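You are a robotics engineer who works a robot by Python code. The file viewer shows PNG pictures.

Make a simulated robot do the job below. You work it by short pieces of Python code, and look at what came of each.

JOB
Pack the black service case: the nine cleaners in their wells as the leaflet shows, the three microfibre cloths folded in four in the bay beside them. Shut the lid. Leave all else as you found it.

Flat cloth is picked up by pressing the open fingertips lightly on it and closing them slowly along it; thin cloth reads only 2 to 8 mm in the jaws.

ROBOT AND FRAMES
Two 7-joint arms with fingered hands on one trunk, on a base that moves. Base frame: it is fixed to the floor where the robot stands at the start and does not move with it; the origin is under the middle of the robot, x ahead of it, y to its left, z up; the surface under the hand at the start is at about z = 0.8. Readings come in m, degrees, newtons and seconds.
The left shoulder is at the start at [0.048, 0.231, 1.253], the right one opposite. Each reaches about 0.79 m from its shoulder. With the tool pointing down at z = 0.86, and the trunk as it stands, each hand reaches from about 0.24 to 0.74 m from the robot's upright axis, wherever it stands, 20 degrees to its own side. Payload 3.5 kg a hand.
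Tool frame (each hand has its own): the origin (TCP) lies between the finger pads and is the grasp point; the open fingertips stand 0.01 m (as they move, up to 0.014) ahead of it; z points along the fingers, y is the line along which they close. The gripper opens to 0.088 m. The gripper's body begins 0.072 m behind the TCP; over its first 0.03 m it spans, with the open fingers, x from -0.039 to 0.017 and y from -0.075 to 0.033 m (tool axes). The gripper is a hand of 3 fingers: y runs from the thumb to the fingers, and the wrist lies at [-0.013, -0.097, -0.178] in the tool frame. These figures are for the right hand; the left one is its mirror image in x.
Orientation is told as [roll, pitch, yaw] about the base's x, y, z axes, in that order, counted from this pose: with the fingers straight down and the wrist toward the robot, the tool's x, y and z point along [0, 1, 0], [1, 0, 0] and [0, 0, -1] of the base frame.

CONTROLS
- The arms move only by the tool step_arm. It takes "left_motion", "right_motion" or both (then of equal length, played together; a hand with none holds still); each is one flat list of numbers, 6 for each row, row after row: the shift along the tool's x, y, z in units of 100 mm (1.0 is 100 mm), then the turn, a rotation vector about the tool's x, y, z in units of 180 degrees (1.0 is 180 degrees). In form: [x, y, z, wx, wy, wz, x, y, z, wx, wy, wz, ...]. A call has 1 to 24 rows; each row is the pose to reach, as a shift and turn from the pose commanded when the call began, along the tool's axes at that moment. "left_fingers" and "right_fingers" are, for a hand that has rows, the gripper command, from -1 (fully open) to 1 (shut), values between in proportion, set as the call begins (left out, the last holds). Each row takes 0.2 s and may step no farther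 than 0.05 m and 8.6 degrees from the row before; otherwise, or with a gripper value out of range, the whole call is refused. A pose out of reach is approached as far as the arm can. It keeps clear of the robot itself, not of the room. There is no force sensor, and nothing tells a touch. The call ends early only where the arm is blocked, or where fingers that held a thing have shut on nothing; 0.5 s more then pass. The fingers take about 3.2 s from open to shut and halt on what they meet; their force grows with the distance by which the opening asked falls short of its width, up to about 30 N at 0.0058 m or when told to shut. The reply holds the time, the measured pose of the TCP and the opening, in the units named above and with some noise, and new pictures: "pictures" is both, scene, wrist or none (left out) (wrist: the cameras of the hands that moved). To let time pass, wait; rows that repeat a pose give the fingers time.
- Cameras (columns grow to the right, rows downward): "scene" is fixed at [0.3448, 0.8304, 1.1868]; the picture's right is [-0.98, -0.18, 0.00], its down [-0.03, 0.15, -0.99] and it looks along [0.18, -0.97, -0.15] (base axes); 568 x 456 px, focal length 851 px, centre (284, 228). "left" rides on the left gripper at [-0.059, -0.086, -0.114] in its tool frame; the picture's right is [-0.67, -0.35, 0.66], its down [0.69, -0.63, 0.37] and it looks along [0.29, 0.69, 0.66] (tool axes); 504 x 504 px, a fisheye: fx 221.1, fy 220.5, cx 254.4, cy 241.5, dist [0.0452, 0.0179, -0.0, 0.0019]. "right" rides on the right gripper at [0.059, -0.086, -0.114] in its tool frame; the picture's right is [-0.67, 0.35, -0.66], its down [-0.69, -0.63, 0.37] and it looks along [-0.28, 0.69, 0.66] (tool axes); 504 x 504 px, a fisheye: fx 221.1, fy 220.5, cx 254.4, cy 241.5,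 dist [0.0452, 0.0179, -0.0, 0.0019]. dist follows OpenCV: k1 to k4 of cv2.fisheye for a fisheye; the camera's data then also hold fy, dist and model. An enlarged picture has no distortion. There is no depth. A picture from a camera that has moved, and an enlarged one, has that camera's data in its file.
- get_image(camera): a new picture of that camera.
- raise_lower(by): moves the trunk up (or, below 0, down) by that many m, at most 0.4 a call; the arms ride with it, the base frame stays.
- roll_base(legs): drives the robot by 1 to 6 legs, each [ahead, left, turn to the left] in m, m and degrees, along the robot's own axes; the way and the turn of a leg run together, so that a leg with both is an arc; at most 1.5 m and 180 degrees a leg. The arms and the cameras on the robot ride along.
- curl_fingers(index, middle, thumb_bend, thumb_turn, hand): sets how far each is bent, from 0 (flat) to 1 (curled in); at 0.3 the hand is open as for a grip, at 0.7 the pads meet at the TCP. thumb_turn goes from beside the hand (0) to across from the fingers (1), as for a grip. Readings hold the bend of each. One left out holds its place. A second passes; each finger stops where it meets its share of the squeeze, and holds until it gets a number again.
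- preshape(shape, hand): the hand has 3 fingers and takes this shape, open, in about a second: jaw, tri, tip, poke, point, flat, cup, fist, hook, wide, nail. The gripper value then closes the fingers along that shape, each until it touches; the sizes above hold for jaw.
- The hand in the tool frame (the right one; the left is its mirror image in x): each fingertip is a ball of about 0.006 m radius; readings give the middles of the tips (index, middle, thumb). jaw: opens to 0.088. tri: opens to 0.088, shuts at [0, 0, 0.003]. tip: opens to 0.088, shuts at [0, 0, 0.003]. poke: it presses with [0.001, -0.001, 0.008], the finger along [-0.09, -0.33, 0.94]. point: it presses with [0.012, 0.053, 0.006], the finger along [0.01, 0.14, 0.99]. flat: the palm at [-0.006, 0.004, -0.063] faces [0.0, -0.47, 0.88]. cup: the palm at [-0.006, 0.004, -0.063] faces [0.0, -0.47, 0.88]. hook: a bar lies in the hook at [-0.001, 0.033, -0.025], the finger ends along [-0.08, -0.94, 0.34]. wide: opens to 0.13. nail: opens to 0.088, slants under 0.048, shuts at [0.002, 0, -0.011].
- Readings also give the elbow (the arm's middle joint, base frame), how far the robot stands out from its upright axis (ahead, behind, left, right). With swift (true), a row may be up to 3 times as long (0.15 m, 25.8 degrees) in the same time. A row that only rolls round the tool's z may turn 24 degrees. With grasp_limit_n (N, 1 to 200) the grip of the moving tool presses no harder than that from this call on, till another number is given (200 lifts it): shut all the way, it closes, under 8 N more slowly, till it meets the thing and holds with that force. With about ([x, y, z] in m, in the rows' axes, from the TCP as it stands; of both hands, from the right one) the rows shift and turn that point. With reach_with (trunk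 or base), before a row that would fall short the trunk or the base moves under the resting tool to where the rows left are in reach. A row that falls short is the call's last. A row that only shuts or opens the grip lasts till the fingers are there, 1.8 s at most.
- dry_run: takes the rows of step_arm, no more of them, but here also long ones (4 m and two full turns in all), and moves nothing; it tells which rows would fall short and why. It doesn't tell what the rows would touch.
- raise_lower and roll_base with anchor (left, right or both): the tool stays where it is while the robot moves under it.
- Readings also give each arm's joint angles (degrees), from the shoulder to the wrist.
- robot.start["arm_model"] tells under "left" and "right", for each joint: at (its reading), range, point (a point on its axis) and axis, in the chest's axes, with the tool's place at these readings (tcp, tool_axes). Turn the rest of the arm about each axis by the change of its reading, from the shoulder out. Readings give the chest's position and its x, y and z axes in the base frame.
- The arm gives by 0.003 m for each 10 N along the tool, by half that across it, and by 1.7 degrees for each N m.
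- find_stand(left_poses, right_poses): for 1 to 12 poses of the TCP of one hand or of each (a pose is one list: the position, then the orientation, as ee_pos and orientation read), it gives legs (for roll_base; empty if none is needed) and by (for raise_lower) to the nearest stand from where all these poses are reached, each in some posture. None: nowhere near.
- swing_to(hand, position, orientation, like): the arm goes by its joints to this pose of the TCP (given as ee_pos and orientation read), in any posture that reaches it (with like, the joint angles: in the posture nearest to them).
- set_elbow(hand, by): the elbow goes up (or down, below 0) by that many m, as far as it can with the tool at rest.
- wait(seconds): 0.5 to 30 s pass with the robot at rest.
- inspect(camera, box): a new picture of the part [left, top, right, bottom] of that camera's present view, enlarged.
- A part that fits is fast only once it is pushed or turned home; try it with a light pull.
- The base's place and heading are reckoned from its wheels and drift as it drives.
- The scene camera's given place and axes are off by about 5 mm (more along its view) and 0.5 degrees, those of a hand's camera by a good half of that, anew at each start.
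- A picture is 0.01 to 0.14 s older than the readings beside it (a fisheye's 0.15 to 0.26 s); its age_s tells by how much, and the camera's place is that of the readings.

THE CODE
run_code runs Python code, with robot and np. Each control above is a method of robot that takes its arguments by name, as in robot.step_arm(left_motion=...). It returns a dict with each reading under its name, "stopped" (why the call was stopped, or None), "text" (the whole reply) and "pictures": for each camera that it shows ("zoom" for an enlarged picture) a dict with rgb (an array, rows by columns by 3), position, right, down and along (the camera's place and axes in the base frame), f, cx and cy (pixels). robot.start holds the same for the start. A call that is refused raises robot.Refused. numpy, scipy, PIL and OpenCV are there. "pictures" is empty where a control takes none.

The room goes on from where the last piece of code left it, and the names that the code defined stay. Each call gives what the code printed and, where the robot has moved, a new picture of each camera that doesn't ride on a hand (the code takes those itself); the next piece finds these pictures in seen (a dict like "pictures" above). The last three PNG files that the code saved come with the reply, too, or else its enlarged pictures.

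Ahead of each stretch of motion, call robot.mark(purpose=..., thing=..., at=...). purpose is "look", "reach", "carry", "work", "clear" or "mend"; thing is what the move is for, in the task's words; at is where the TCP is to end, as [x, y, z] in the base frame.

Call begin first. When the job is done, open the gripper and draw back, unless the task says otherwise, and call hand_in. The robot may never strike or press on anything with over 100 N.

Request:
begin()

```text
The code runs in /workdir/runs/start0.
time: 0.0
left_ee_pos: [0.4671, -0.0244, 1.1965]
left_orientation: [0.0, 0.0, 0.0]
left_width: 0.0877
left_shape: jaw
left_bend: [0.3, 0.3, 0.3, 0.97]
left_fingertips: [[-0.0049, 0.0483, 0.0015], [0.0086, 0.0491, 0.0031], [0.0003, -0.0499, 0.0007]]
left_joint angles: [122.4, 39.3, -88.4, 100.7, 110.9, -91.9, 117.0]
left_elbow: [0.303, 0.268, 1.411]
right_ee_pos: [0.3817, -0.4107, 1.1957]
right_orientation: [0.1, 0.1, 0.1]
right_width: 0.0877
right_shape: jaw
right_bend: [0.3, 0.3, 0.3, 0.97]
right_fingertips: [[0.0051, 0.0489, 0.0024], [-0.0086, 0.0497, 0.0032], [0.0003, -0.05, 0.001]]
right_joint angles: [34.8, 134.3, -30.1, 121.5, -76.3, 48.2, -172.3]
right_elbow: [0.003, -0.467, 1.422]
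trunk travel left (down, up): [-0.301, 0.153]
robot x, y, heading: [-0.0002, 0.0004, 0.0]
stands out: [0.53, 0.23, 0.32, 0.54]
chest position: [-0.0085, -0.0017, 1.2259]
chest axes: [[0.9978, 0.0001, -0.0656], [0.0, 1.0, 0.0014], [0.0656, -0.0014, 0.9978]]
at 0 s; pictures: scene
```

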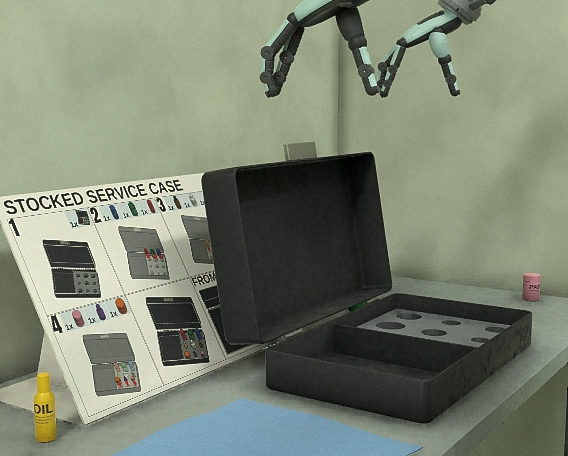

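```python
from PIL import Image
import json
print(robot.start.keys())
print(robot.start['text'] if 'text' in robot.start else '')
for c in ['left','right']:
    r=robot.get_image(camera=c)
    p=r['pictures'][c]
    print({k:v for k,v in p.items() if k!='rgb'})
    Image.fromarray(p['rgb']).resize((1008,1008),Image.LANCZOS).save(f'{c}.png')
print(robot.start['arm_model'])
print({k:v for k,v in robot.start['pictures']['scene'].items() if k!='rgb'})
```

```text
dict_keys(['stopped', 'text', 'time', 'left_ee_pos', 'left_orientation', 'left_width', 'left_shape', 'left_bend', 'left_fingertips', 'left_joint angles', 'left_elbow', 'right_ee_pos', 'right_orientation', 'right_width', 'right_shape', 'right_bend', 'right_fingertips', 'right_joint angles', 'right_elbow', 'trunk travel left (down, up)', 'robot x, y, heading', 'stands out', 'chest position', 'chest axes', 'pictures', 'arm_model'])
time: 0.0
left_ee_pos: [0.4671, -0.0244, 1.1965]
left_orientation: [0.0, 0.0, 0.0]
left_width: 0.0877
left_shape: jaw
left_bend: [0.3, 0.3, 0.3, 0.97]
left_fingertips: [[-0.0049, 0.0483, 0.0015], [0.0086, 0.0491, 0.0031], [0.0003, -0.0499, 0.0007]]
left_joint angles: [122.4, 39.3, -88.4, 100.7, 110.9, -91.9, 117.0]
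left_elbow: [0.303, 0.268, 1.411]
right_ee_pos: [0.3817, -0.4107, 1.1957]
right_orientation: [0.1, 0.1, 0.1]
right_width: 0.0877
right_shape: jaw
right_bend: [0.3, 0.3, 0.3, 0.97]
right_fingertips: [[0.0051, 0.0489, 0.0024], [-0.0086, 0.0497, 0.0032], [0.0003, -0.05, 0.001]]
right_joint angles: [34.8, 134.3, -30.1, 121.5, -76.3, 48.2, -172.3]
right_elbow: [0.003, -0.467, 1.422]
trunk travel left (down, up): [-0.301, 0.153]
robot x, y, heading: [-0.0002, 0.0004, 0.0]
stands out: [0.53, 0.23, 0.32, 0.54]
chest position: [-0.0085, -0.0017, 1.2259]
chest axes: [[0.9978, 0.0001, -0.0656], [0.0, 1.0, 0.0014], [0.0656, -0.0014, 0.9978]]
{'position': array([ 0.3815, -0.0832,  1.311 ]), 'right': array([-0.3491, -0.6714, -0.6539]), 'down': array([-0.6297,  0.6848, -0.3668]), 'along': array([ 0.694 ,  0.2837, -0.6618]), 'f': 221.1, 'cx': 254.4, 'cy': 241.5, 'fy': 220.5, 'dist': array([ 0.0452,  0.0179, -0.    ,  0.0019]), 'model': 'fisheye', 'age_s': 0.207}
{'position': array([ 0.2967, -0.3524,  1.3097]), 'right': array([ 0.3506, -0.6695,  0.655 ]), 'down': array([-0.629 , -0.6864, -0.365 ]), 'along': array([ 0.6939, -0.284 , -0.6618]), 'f': 221.1, 'cx': 254.4, 'cy': 241.5, 'fy': 220.5, 'dist': array([ 0.0452,  0.0179, -0.    ,  0.0019]), 'model': 'fisheye', 'age_s': 0.236}
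{'left': {'at': [122.43, 39.28, -88.36, 100.68, 110.87, -91.88, 117.0], 'range': [[-66.0, 170.0], [-23.0, 147.0], [-147.0, 147.0], [2.0, 144.0], [-164.0, 164.0], [-164.0, 164.0], [-172.0, 172.0]], 'point': [[0.0377, 0.1747, 0.0008], [0.0544, 0.2331, 0.03], [0.125, 0.2524, 0.083], [0.2983, 0.2698, 0.2052], [0.336, 0.1816, 0.2065], [0.3655, -0.0078, 0.1746], [0.4015, -0.008, 0.133]], 'axis': [[0.0005, -0.9558, -0.2942], [-0.5378, -0.2482, 0.8057], [-0.781, -0.2131, -0.587], [0.5467, 0.2211, -0.8076], [-0.152, 0.9747, 0.164], [-0.9109, 0.3925, -0.1272], [-0.6538, 0.0021, 0.7566]], 'slides': [False, False, False, False, False, False, False], 'tcp': [0.4741, -0.021, 0.0037], 'tool_axes': [[-0.0003, 1.0, -0.003], [0.9978, 0.0005, 0.0668], [0.0668, -0.003, -0.9978]]}, 'right': {'at': [34.75, 134.31, -30.11, 121.45, -76.29, 48.25, -172.35], 'range': [[-66.0, 170.0], [-23.0, 147.0], [-147.0, 147.0], [2.0, 144.0], [-164.0, 164.0], [-164.0, 164.0], [-172.0, 172.0]], 'point': [[0.0376, -0.1713, 0.0013], [0.049, -0.2376, 0.0048], [0.0254, -0.3043, 0.061], [-0.0018, -0.4653, 0.1975], [0.0941, -0.4651, 0.2008], [0.2806, -0.4201, 0.1693], [0.3165, -0.4201, 0.1277]], 'axis': [[-0.0006, -0.9549, 0.2969], [-0.8206, -0.1692, -0.5459], [-0.2611, -0.7387, 0.6214], [-0.0281, 0.6493, 0.76], [0.9594, 0.2311, -0.1619], [0.2378, 0.8584, -0.4545], [0.6533, 0.0008, -0.7571]], 'slides': [False, False, False, False, False, False, False], 'tcp': [0.389, -0.4073, -0.0017], 'tool_axes': [[-0.0018, 1.0, -0.0005], [0.9978, 0.0019, 0.0661], [0.0661, -0.0004, -0.9978]]}}
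{'position': array([0.3448, 0.8304, 1.1868]), 'right': array([-0.9835, -0.1811,  0.    ]), 'down': array([-0.0274,  0.149 , -0.9885]), 'along': array([ 0.179 , -0.9721, -0.1515]), 'f': 850.9, 'cx': 284.0, 'cy': 228.0, 'age_s': 0.052}
at 0 s; pictures: left.png, right.png
```

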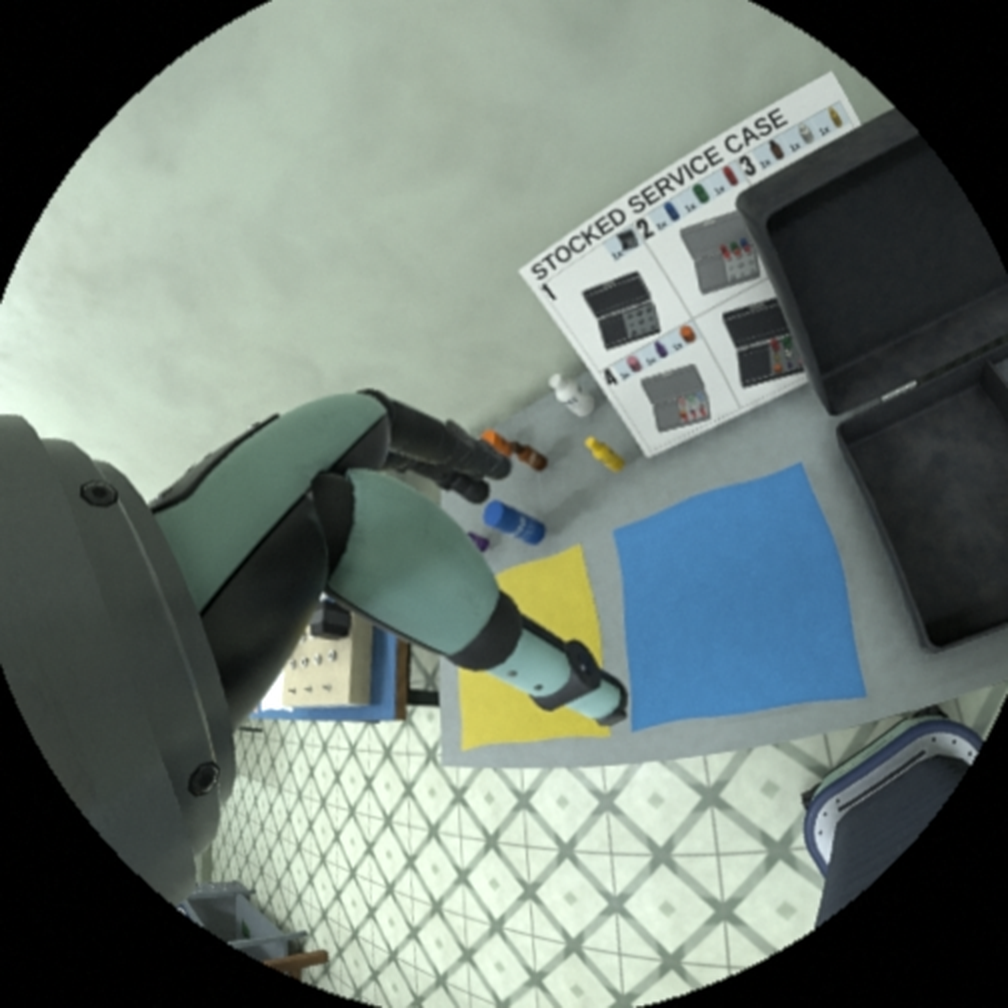

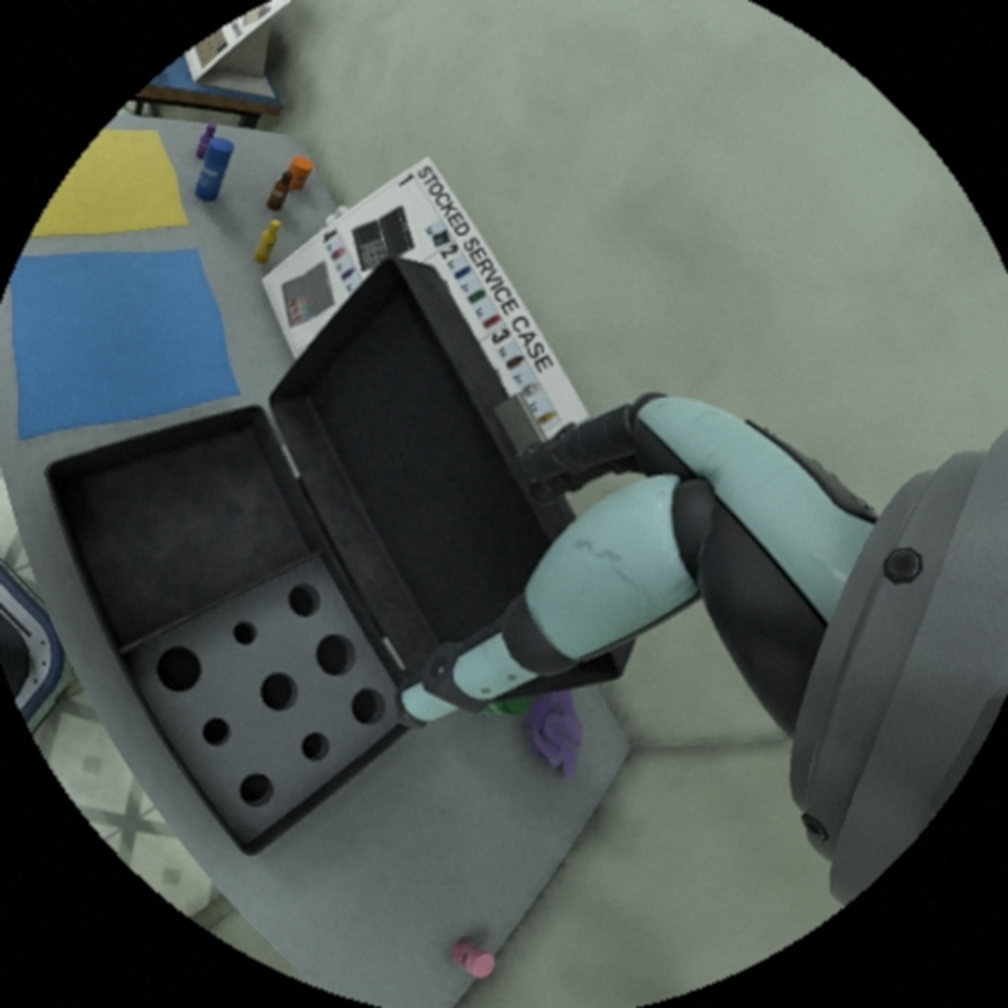

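```python
def zoom(cam,box,name=None,size=None):
    r=robot.inspect(camera=cam,box=box)
    p=r['pictures']['zoom']
    im=Image.fromarray(p['rgb'])
    if size: im=im.resize((size,int(size*im.height/im.width)),Image.LANCZOS)
    if name: im.save(name)
    return p
p=zoom('scene',[0,170,280,430],'z1.png')
print(p['rgb'].shape,{k:v for k,v in p.items() if k!='rgb'})
p=zoom('left',[250,25,440,240],'z2.png')
print(p['rgb'].shape,{k:v for k,v in p.items() if k!='rgb'})
p=zoom('scene',[130,270,270,380],'z3.png')
```

```text
(456, 568, 3) {'position': array([0.3448, 0.8304, 1.1868]), 'right': array([-0.9835, -0.1811,  0.    ]), 'down': array([-0.0274,  0.149 , -0.9885]), 'along': array([ 0.179 , -0.9721, -0.1515]), 'f': 1492.4, 'cx': 498.1, 'cy': 101.7, 'age_s': 0.052}
(504, 504, 3) {'position': array([ 0.3815, -0.0832,  1.311 ]), 'right': array([-0.3491, -0.6714, -0.6539]), 'down': array([-0.6297,  0.6848, -0.3668]), 'along': array([ 0.694 ,  0.2837, -0.6618]), 'f': 232.1, 'cx': 6.2, 'cy': 497.5, 'age_s': 0.207}
at 0 s; pictures: z1.png, z2.png, z3.png
```

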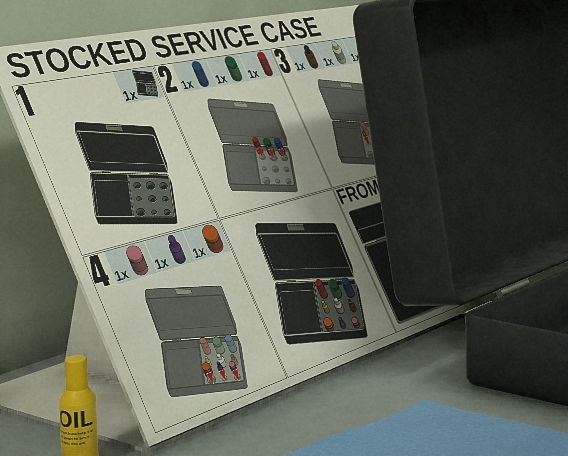

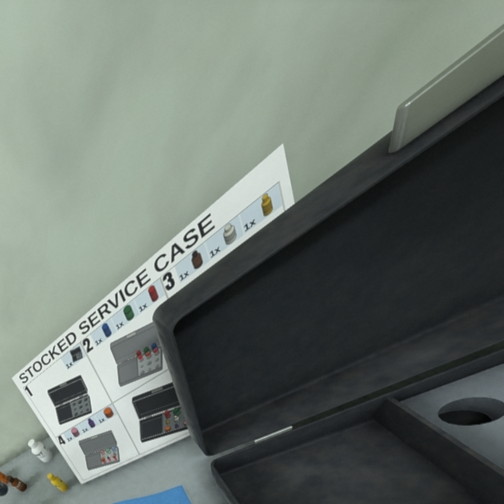

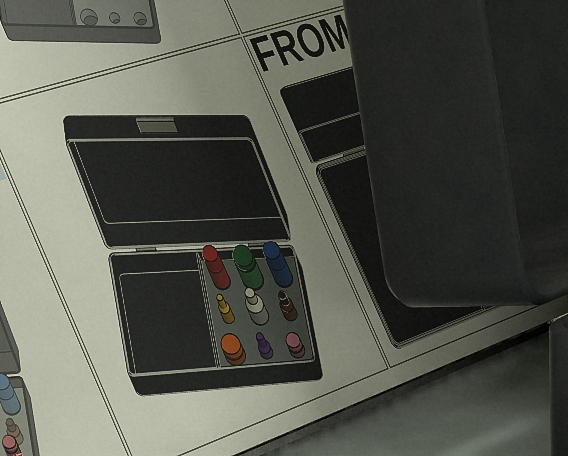

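```python
import cv2
from PIL import ImageDraw
from scipy.spatial.transform import Rotation as Rot
def proj(p,P):
    P=np.asarray(P,float); d=P-p['position']
    x=d@p['right']; y=d@p['down']; z=d@p['along']
    if p.get('model')=='fisheye':
        r=np.hypot(x,y); th=np.arctan2(r,z); k=p['dist']
        td=th*(1+k[0]*th**2+k[1]*th**4+k[2]*th**6+k[3]*th**8)
        s=td/np.maximum(r,1e-9)
        return np.stack([p['f']*x*s+p['cx'],p['fy']*y*s+p['cy']],-1)
    z=np.maximum(z,1e-6)
    return np.stack([p['f']*x/z+p['cx'],p['f']*y/z+p['cy']],-1)
def ray(p,u,v):
    if p.get('model')=='fisheye':
        a=(u-p['cx'])/p['f']; b=(v-p['cy'])/p['fy']; td=np.hypot(a,b); k=p['dist']; th=td
        for _ in range(30):
            f=th*(1+k[0]*th**2+k[1]*th**4+k[2]*th**6+k[3]*th**8)-td
            df=1+3*k[0]*th**2+5*k[1]*th**4+7*k[2]*th**6+9*k[3]*th**8
            th-=f/df
        s=np.sin(th)/max(td,1e-9)
        d=a*s*p['right']+b*s*p['down']+np.cos(th)*p['along']
    else:
        d=(u-p['cx'])/p['f']*p['right']+(v-p['cy'])/p['f']*p['down']+p['along']
    return d/np.linalg.norm(d)
def onz(p,u,v,z):
    d=ray(p,u,v); t=(z-p['position'][2])/d[2]; return p['position']+t*d
def tri(obs):
    A=np.zeros((3,3));b=np.zeros(3);L=[]
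    for p,u,v in obs:
        d=ray(p,u,v);M=np.eye(3)-np.outer(d,d);A+=M;b+=M@p['position'];L.append((M,p['position']))
    X=np.linalg.solve(A,b)
    return X,[round(float(np.linalg.norm(M@(X-o))),4) for M,o in L]
def ortho(p,z,xr,yr,res=0.001,name=None,grid=0.05,marks=None):
    xs=np.arange(xr[1],xr[0],-res); ys=np.arange(yr[1],yr[0],-res)
    X,Y=np.meshgrid(xs,ys,indexing='ij')
    P=np.stack([X,Y,np.full_like(X,z)],-1)
    uv=proj(p,P).astype(np.float32)
    im=cv2.remap(p['rgb'],uv[...,0],uv[...,1],cv2.INTER_CUBIC)
    I=Image.fromarray(im)
    if grid:
        D=ImageDraw.Draw(I,'RGBA')
        for x in np.arange(np.ceil(xr[0]/grid)*grid,xr[1],grid):
            r=(xr[1]-x)/res; D.line([(0,r),(I.width,r)],fill=(255,255,255,60)); D.text((2,r-10),f'{x:.2f}',fill=(255,0,0,255))
        for y in np.arange(np.ceil(yr[0]/grid)*grid,yr[1],grid):
            c=(yr[1]-y)/res; D.line([(c,0),(c,I.height)],fill=(255,255,255,60)); D.text((c+1,2),f'{y:.2f}',fill=(255,0,0,255))
    if marks is not None:
        D=ImageDraw.Draw(I,'RGBA')
        for m in marks:
            r=(xr[1]-m[0])/res;c=(yr[1]-m[1])/res
            D.line([(c-5,r),(c+5,r)],fill=(255,0,255,255));D.line([(c,r-5),(c,r+5)],fill=(255,0,255,255))
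    if name: I.save(name)
    return I
def img(cam):
    return robot.get_image(camera=cam)['pictures'][cam]
def avg(cam,n=4):
    ps=[img(cam) for _ in range(n)]
    p=dict(ps[-1]); p['rgb']=np.mean([q['rgb'].astype(float) for q in ps],0).round().astype(np.uint8)
    for k in ['position','right','down','along']:
        p[k]=np.mean([q[k] for q in ps],0)
    return p
L0=avg('left');R0=avg('right');S0=avg('scene')
ortho(L0,0.8,(0.15,0.95),(-0.35,0.85),0.001,'a.png')
ortho(R0,0.8,(0.15,0.95),(-0.9,0.3),0.001,'b.png')
Image.fromarray(S0['rgb']).resize((1136,912),Image.LANCZOS).save('c.png')
```

```text
at 0 s; pictures: a.png, b.png, c.png
```

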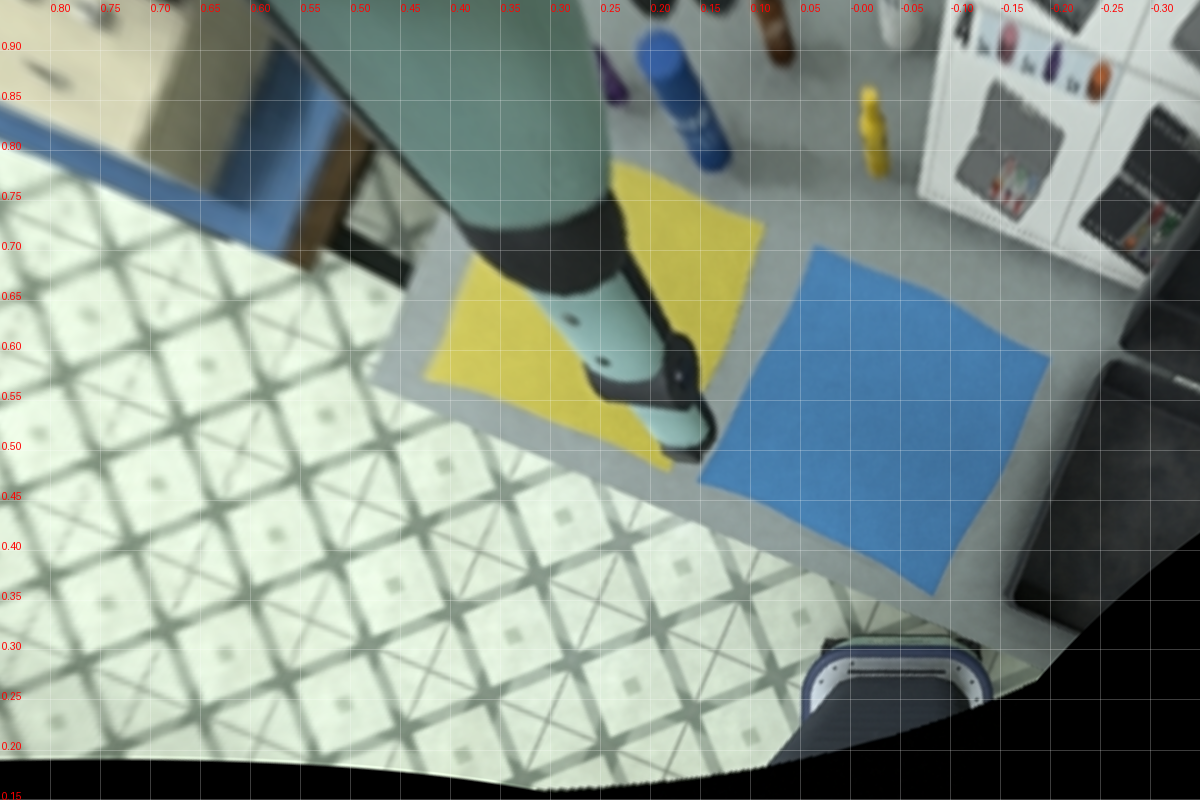

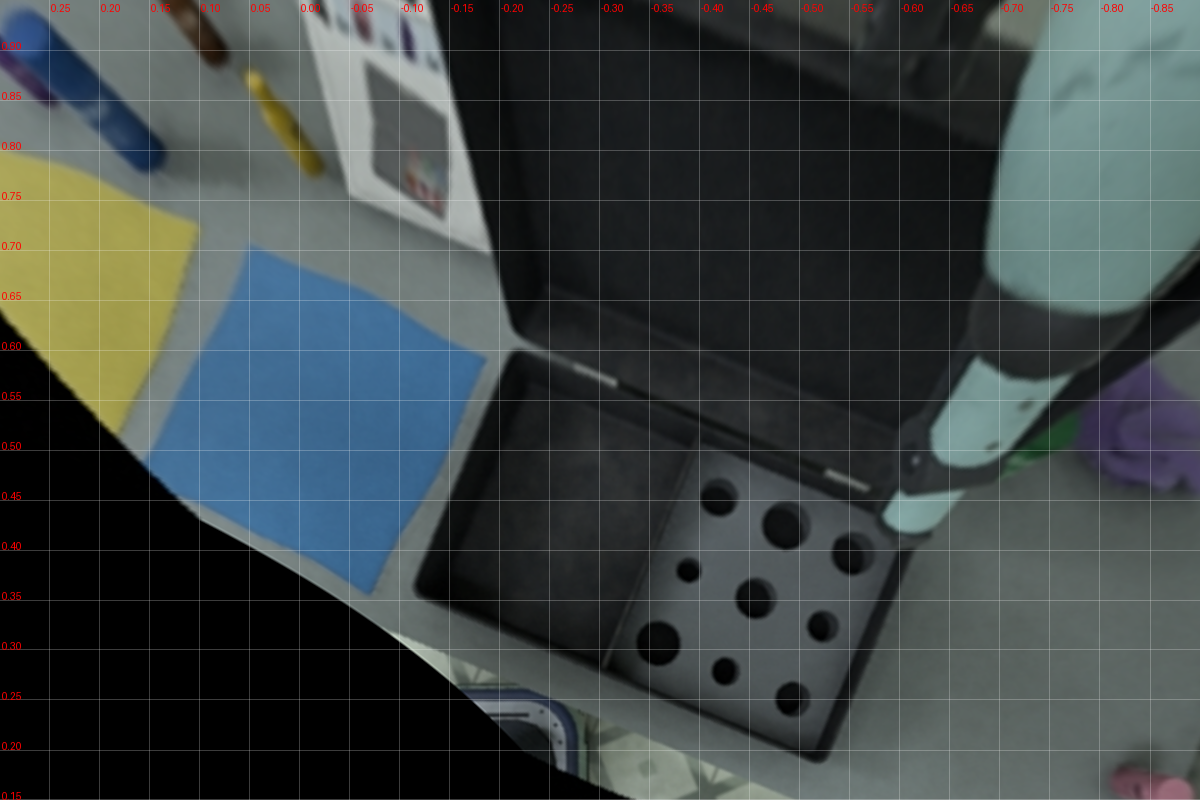

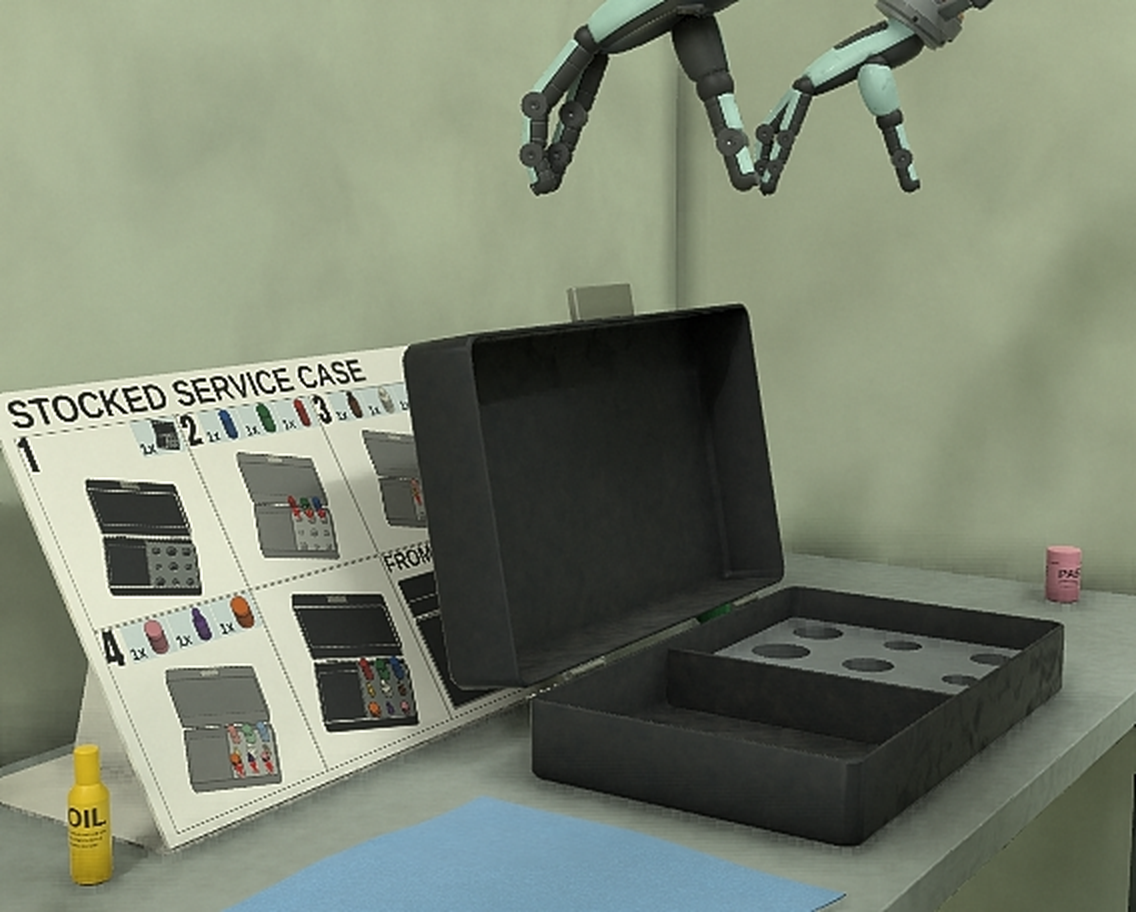

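```python
p1=zoom('right',[235,325,305,395],'z1.png',900)
p2=zoom('left',[225,175,325,285],'z2.png',900)
p3=zoom('right',[85,50,185,140],'z3.png',900)
for p in (p1,p2,p3): print(p['f'],p['cx'],p['cy'])
```

```text
1182.7 152.5 -467.9
959.7 155.5 306.4
575.4 701.4 794.4
at 0 s; pictures: z1.png, z2.png, z3.png
```

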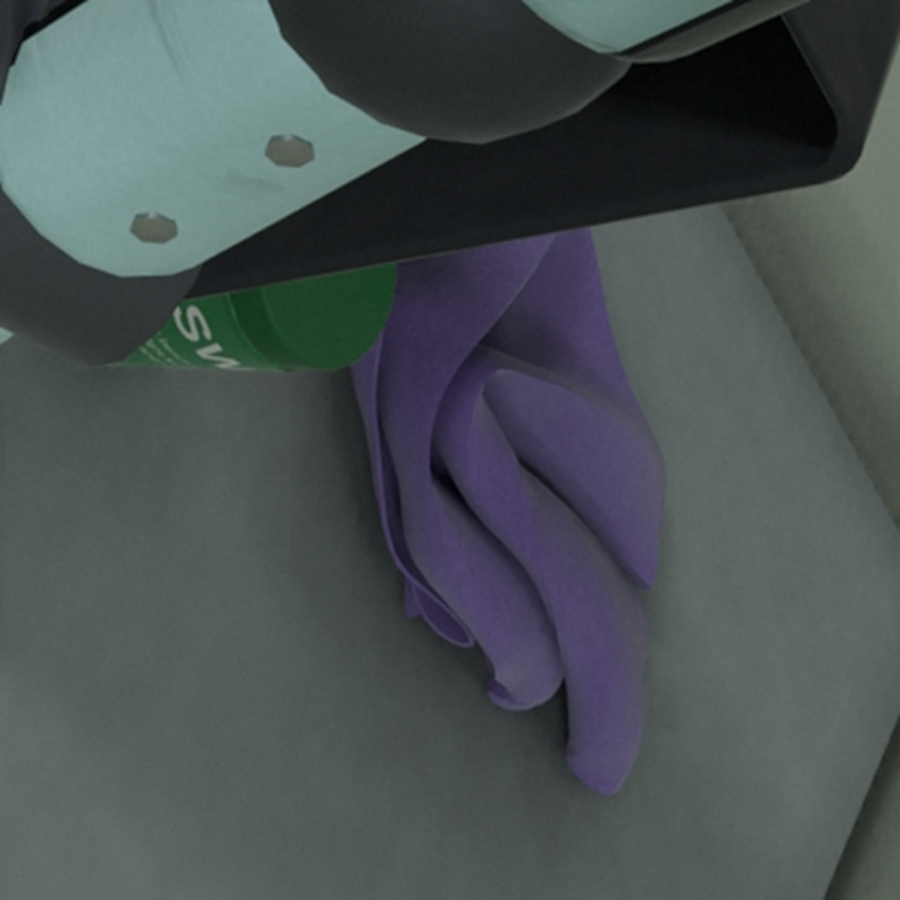

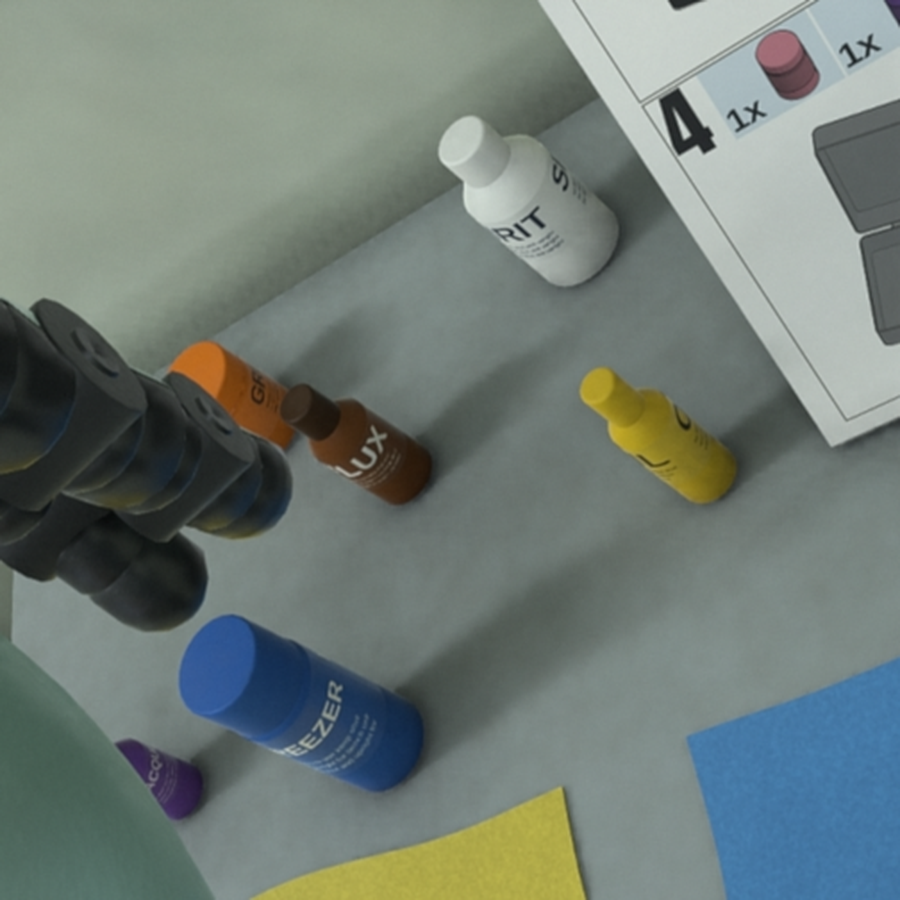

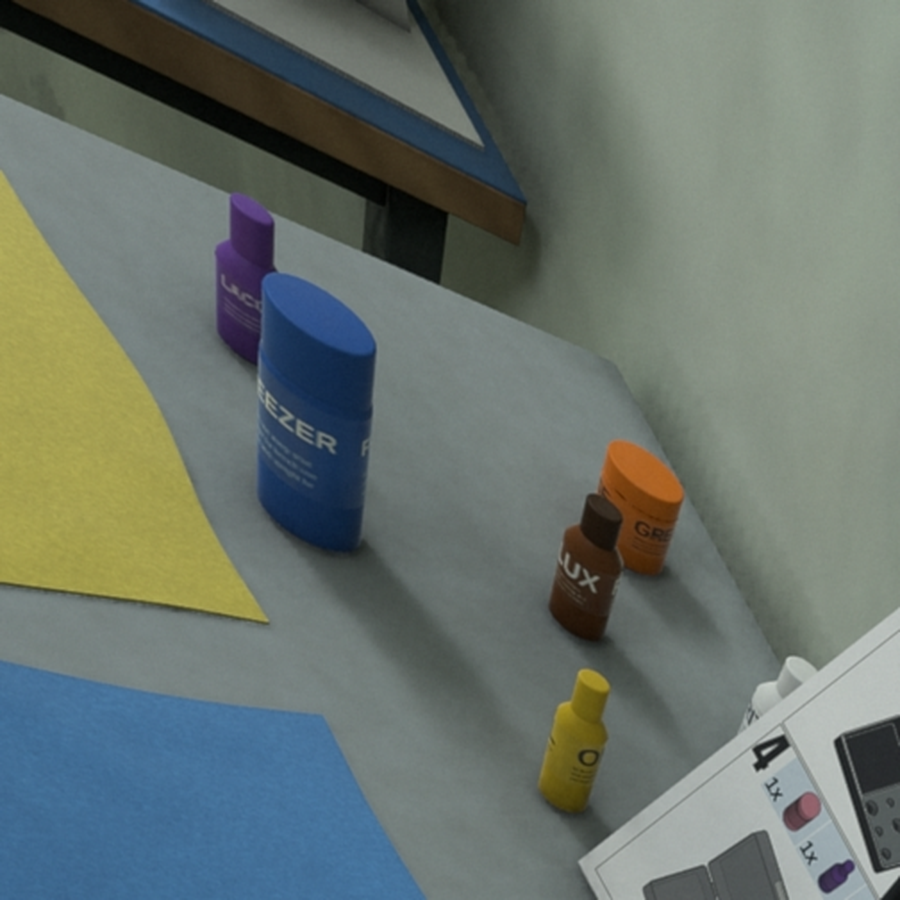

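```python
def view(cam,P,half,name=None,size=700,base=None,up=(0,0,1),n=1):
    """virtual upright pinhole view centred on P with +-half metres; from an enlarged picture"""
    P=np.asarray(P,float)
    b=base if base is not None else img(cam)
    a=P-b['position'];dist=np.linalg.norm(a);a/=dist
    r=np.cross(a,np.array(up,float));r/=np.linalg.norm(r);d=np.cross(a,r)
    cs=[P+half*(i*r+j*d) for i in(-1,0,1) for j in(-1,0,1)]
    uv=proj(b,cs);H,W=b['rgb'].shape[:2]
    lo=uv.min(0);hi=uv.max(0)
    box=[int(max(0,lo[0])),int(max(0,lo[1])),int(min(W,hi[0]+1)),int(min(H,hi[1]+1))]
    zs=[robot.inspect(camera=cam,box=box)['pictures']['zoom'] for _ in range(n)]
    z=zs[-1]
    f=size/2*dist/half
    U,V=np.meshgrid(np.arange(size),np.arange(size))
    Q=z['position']+a+((U-size/2)/f)[...,None]*r+((V-size/2)/f)[...,None]*d
    m=proj(z,Q).astype(np.float32)
    src=np.mean([q['rgb'].astype(float) for q in zs],0).round().astype(np.uint8)
    rgb=cv2.remap(src,m[...,0],m[...,1],cv2.INTER_CUBIC)
    v=dict(position=z['position'],right=r,down=d,along=a,f=f,cx=size/2,cy=size/2,rgb=rgb)
    if name: show(v,name)
    return v
def show(v,name=None,marks=None,gamma=1.0,ticks=50,lines=None,scale=1):
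    rgb=v['rgb']
    if gamma!=1: rgb=(255*(rgb/255.)**gamma).astype(np.uint8)
    I=Image.fromarray(rgb)
    if scale!=1: I=I.resize((int(I.width*scale),int(I.height*scale)),Image.LANCZOS)
    D=ImageDraw.Draw(I,'RGBA')
    if ticks:
        for t in range(0,max(rgb.shape[:2]),ticks):
            D.line([(t*scale,0),(t*scale,6)],fill=(255,0,0));D.line([(0,t*scale),(6,t*scale)],fill=(255,0,0))
            if t%(2*ticks)==0: D.text((t*scale+2,6),str(t),fill=(255,0,0));D.text((8,t*scale),str(t),fill=(255,0,0))
    if marks is not None:
        for c,r in (proj(v,np.atleast_2d(marks))+0.5)*scale-0.5:
            D.line([(c-4,r),(c+4,r)],fill=(255,0,255));D.line([(c,r-4),(c,r+4)],fill=(255,0,255))
    if lines is not None:
        for ln in lines:
            D.line([tuple(x) for x in (proj(v,np.array(ln))+0.5)*scale-0.5],fill=(255,0,255,200))
    if name: I.save(name)
    return I
vl=view('left',[0.87,0.08,0.83],0.19,'a.png',1000)
vr=view('right',[0.87,0.08,0.83],0.19,'b.png',1000)
vs=view('scene',[0.75,-0.02,0.83],0.10,'c.png',800)
```

```text
at 0 s; pictures: a.png, b.png, c.png
```

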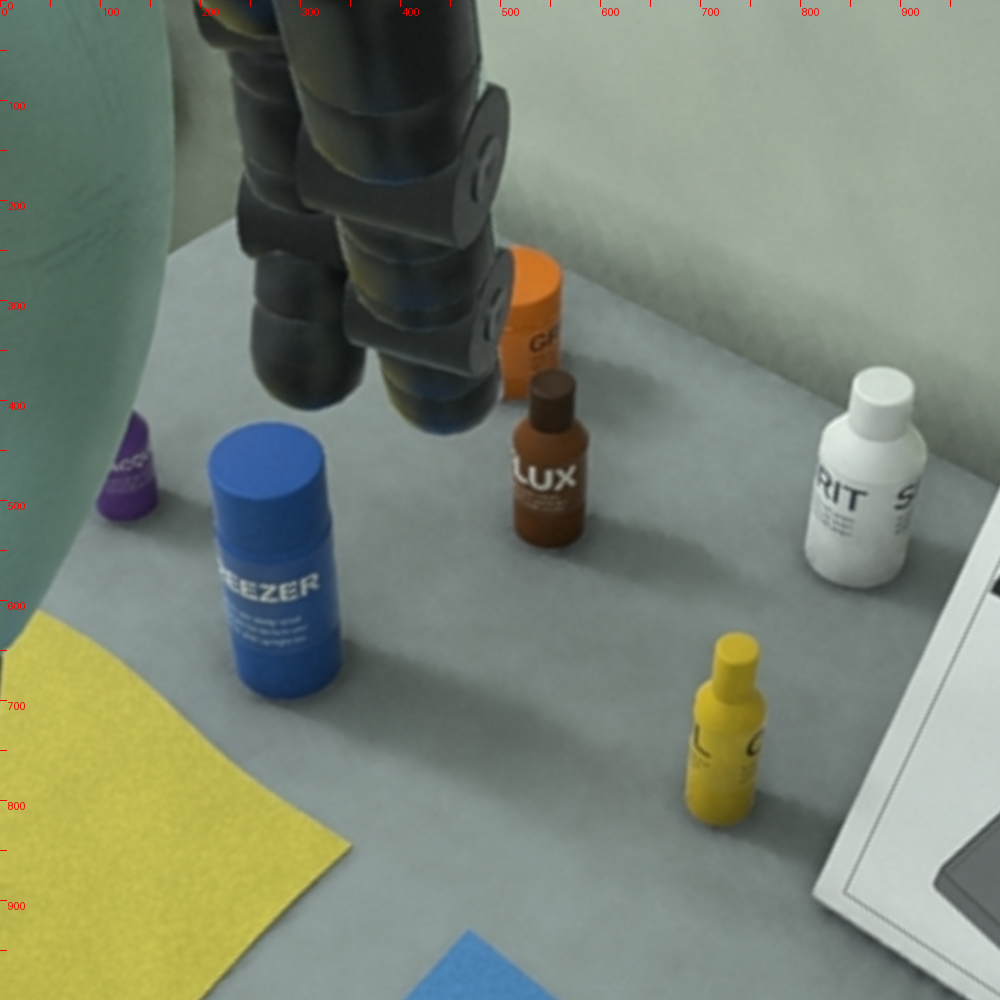

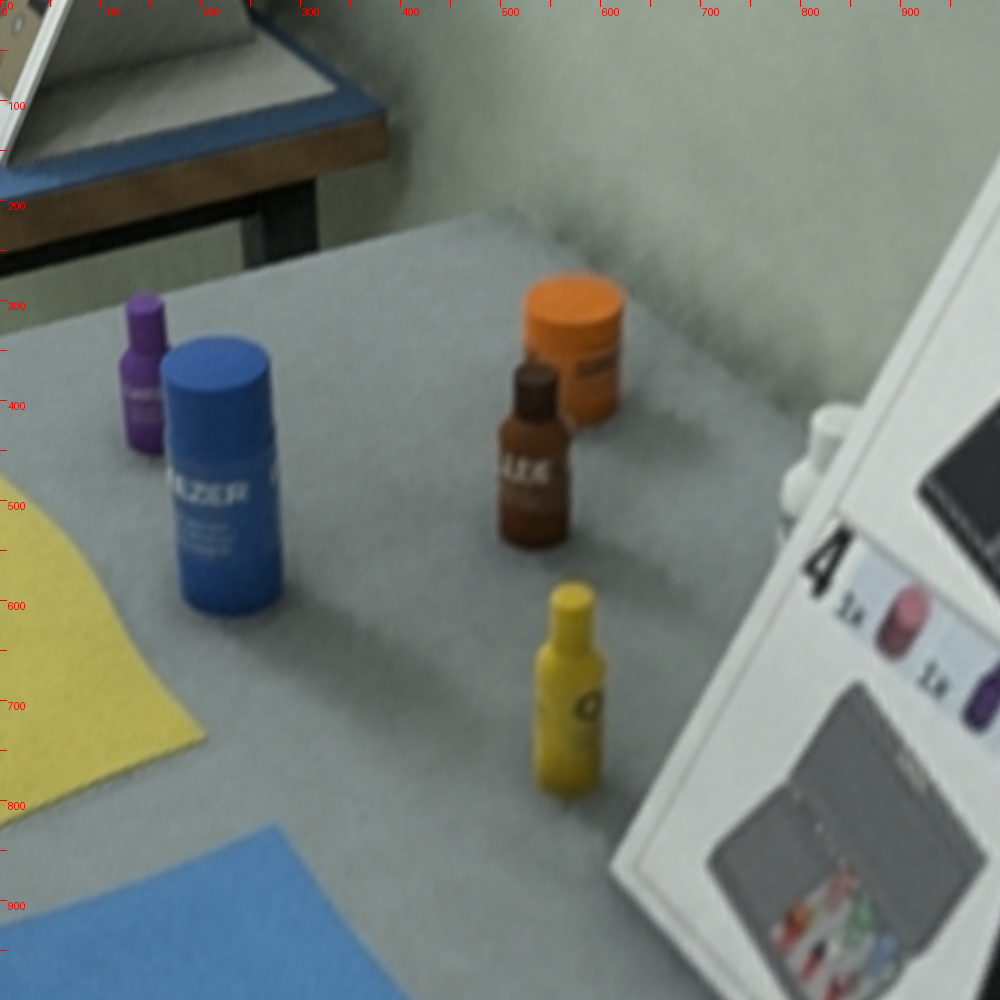

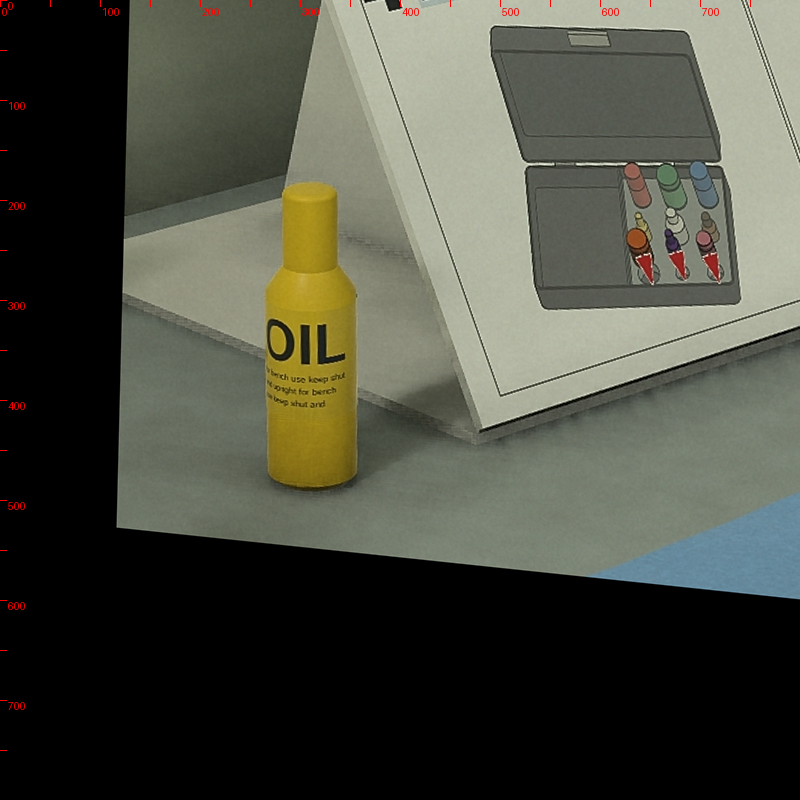

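```python
np.set_printoptions(precision=4,suppress=True)
print('yellow top',tri([(vl,737,648),(vr,573,596),(vs,310,191)]), tri([(vl,737,648),(vr,573,596)]))
print('leaflet corner',tri([(vl,813,895),(vr,610,872),(vs,481,432)]))
print('blue top',tri([(vl,267,460),(vr,216,363)]))
print('brown top',tri([(vl,553,384),(vr,537,375)]))
print('white top',tri([(vl,884,386),(vr,838,418)]))
print('orange top',tri([(vl,513,275),(vr,574,298)]))
print('ycloth',tri([(vl,352,846),(vr,208,737)]))
print('bcloth',tri([(vl,469,929),(vr,275,823)]))
print('bcloth far right',tri([(L0,802/2-.25,463/2-.25),(R0,239/2-.25,395/2-.25),(S0,486/2-.25,797/2-.25)]))
print('bcloth near right',tri([(L0,865/2-.25,695/2-.25),(R0,20/2-.25,438/2-.25),(S0,846/2-.25,895/2-.25)]))
for n,v,u in [('blue',vl,(288,660)),('blue',vr,(232,588)),('purple',vl,(127,500)),('purple',vr,(154,440)),('white',vl,(855,552)),('brown',vl,(549,524)),('yellow',vl,(720,802)),('orange',vr,(574,402))]:
    print(n,onz(v,*u,0.8))
cs=view('scene',[0.42,-0.33,0.85],0.24,None,1200)
show(cs,'a.png',gamma=0.6)
cr=view('right',[0.38,-0.35,0.85],0.26,None,1200,up=(0.92,-0.39,0))
show(cr,'b.png',gamma=0.6)
show(L0,'c.png',gamma=0.6,scale=2.4)
```

```text
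yellow top (array([ 0.7761, -0.0244,  0.8821]), [0.0049, 0.0046, 0.0022]) (array([ 0.7604, -0.0312,  0.8984]), [0.0007, 0.0007])
leaflet corner (array([ 0.7457, -0.0627,  0.809 ]), [0.0053, 0.0047, 0.002])
blue top (array([0.7698, 0.124 , 0.9221]), [0.0007, 0.0007])
brown top (array([0.8647, 0.0589, 0.8958]), [0.0007, 0.0007])
white top (array([ 0.8826, -0.0526,  0.9102]), [0.0006, 0.0006])
orange top (array([0.9451, 0.0998, 0.8782]), [0.0003, 0.0003])
ycloth (array([0.7034, 0.0745, 0.8276]), [0.0009, 0.0009])
bcloth (array([0.6861, 0.0292, 0.8268]), [0.0012, 0.0012])
bcloth far right (array([ 0.5864, -0.1933,  0.8064]), [0.0055, 0.0046, 0.0026])
bcloth near right (array([ 0.356 , -0.0774,  0.8066]), [0.005, 0.0046, 0.0024])
blue [0.7935 0.137  0.8   ]
blue [0.796  0.1523 0.8   ]
purple [0.8528 0.233  0.8   ]
purple [0.8545 0.2505 0.8   ]
white [ 0.9162 -0.0512  0.8   ]
brown [0.8934 0.0672 0.8   ]
yellow [ 0.7802 -0.0297  0.8   ]
orange [0.9859 0.1274 0.8   ]
at 0 s; pictures: a.png, b.png, c.png
```

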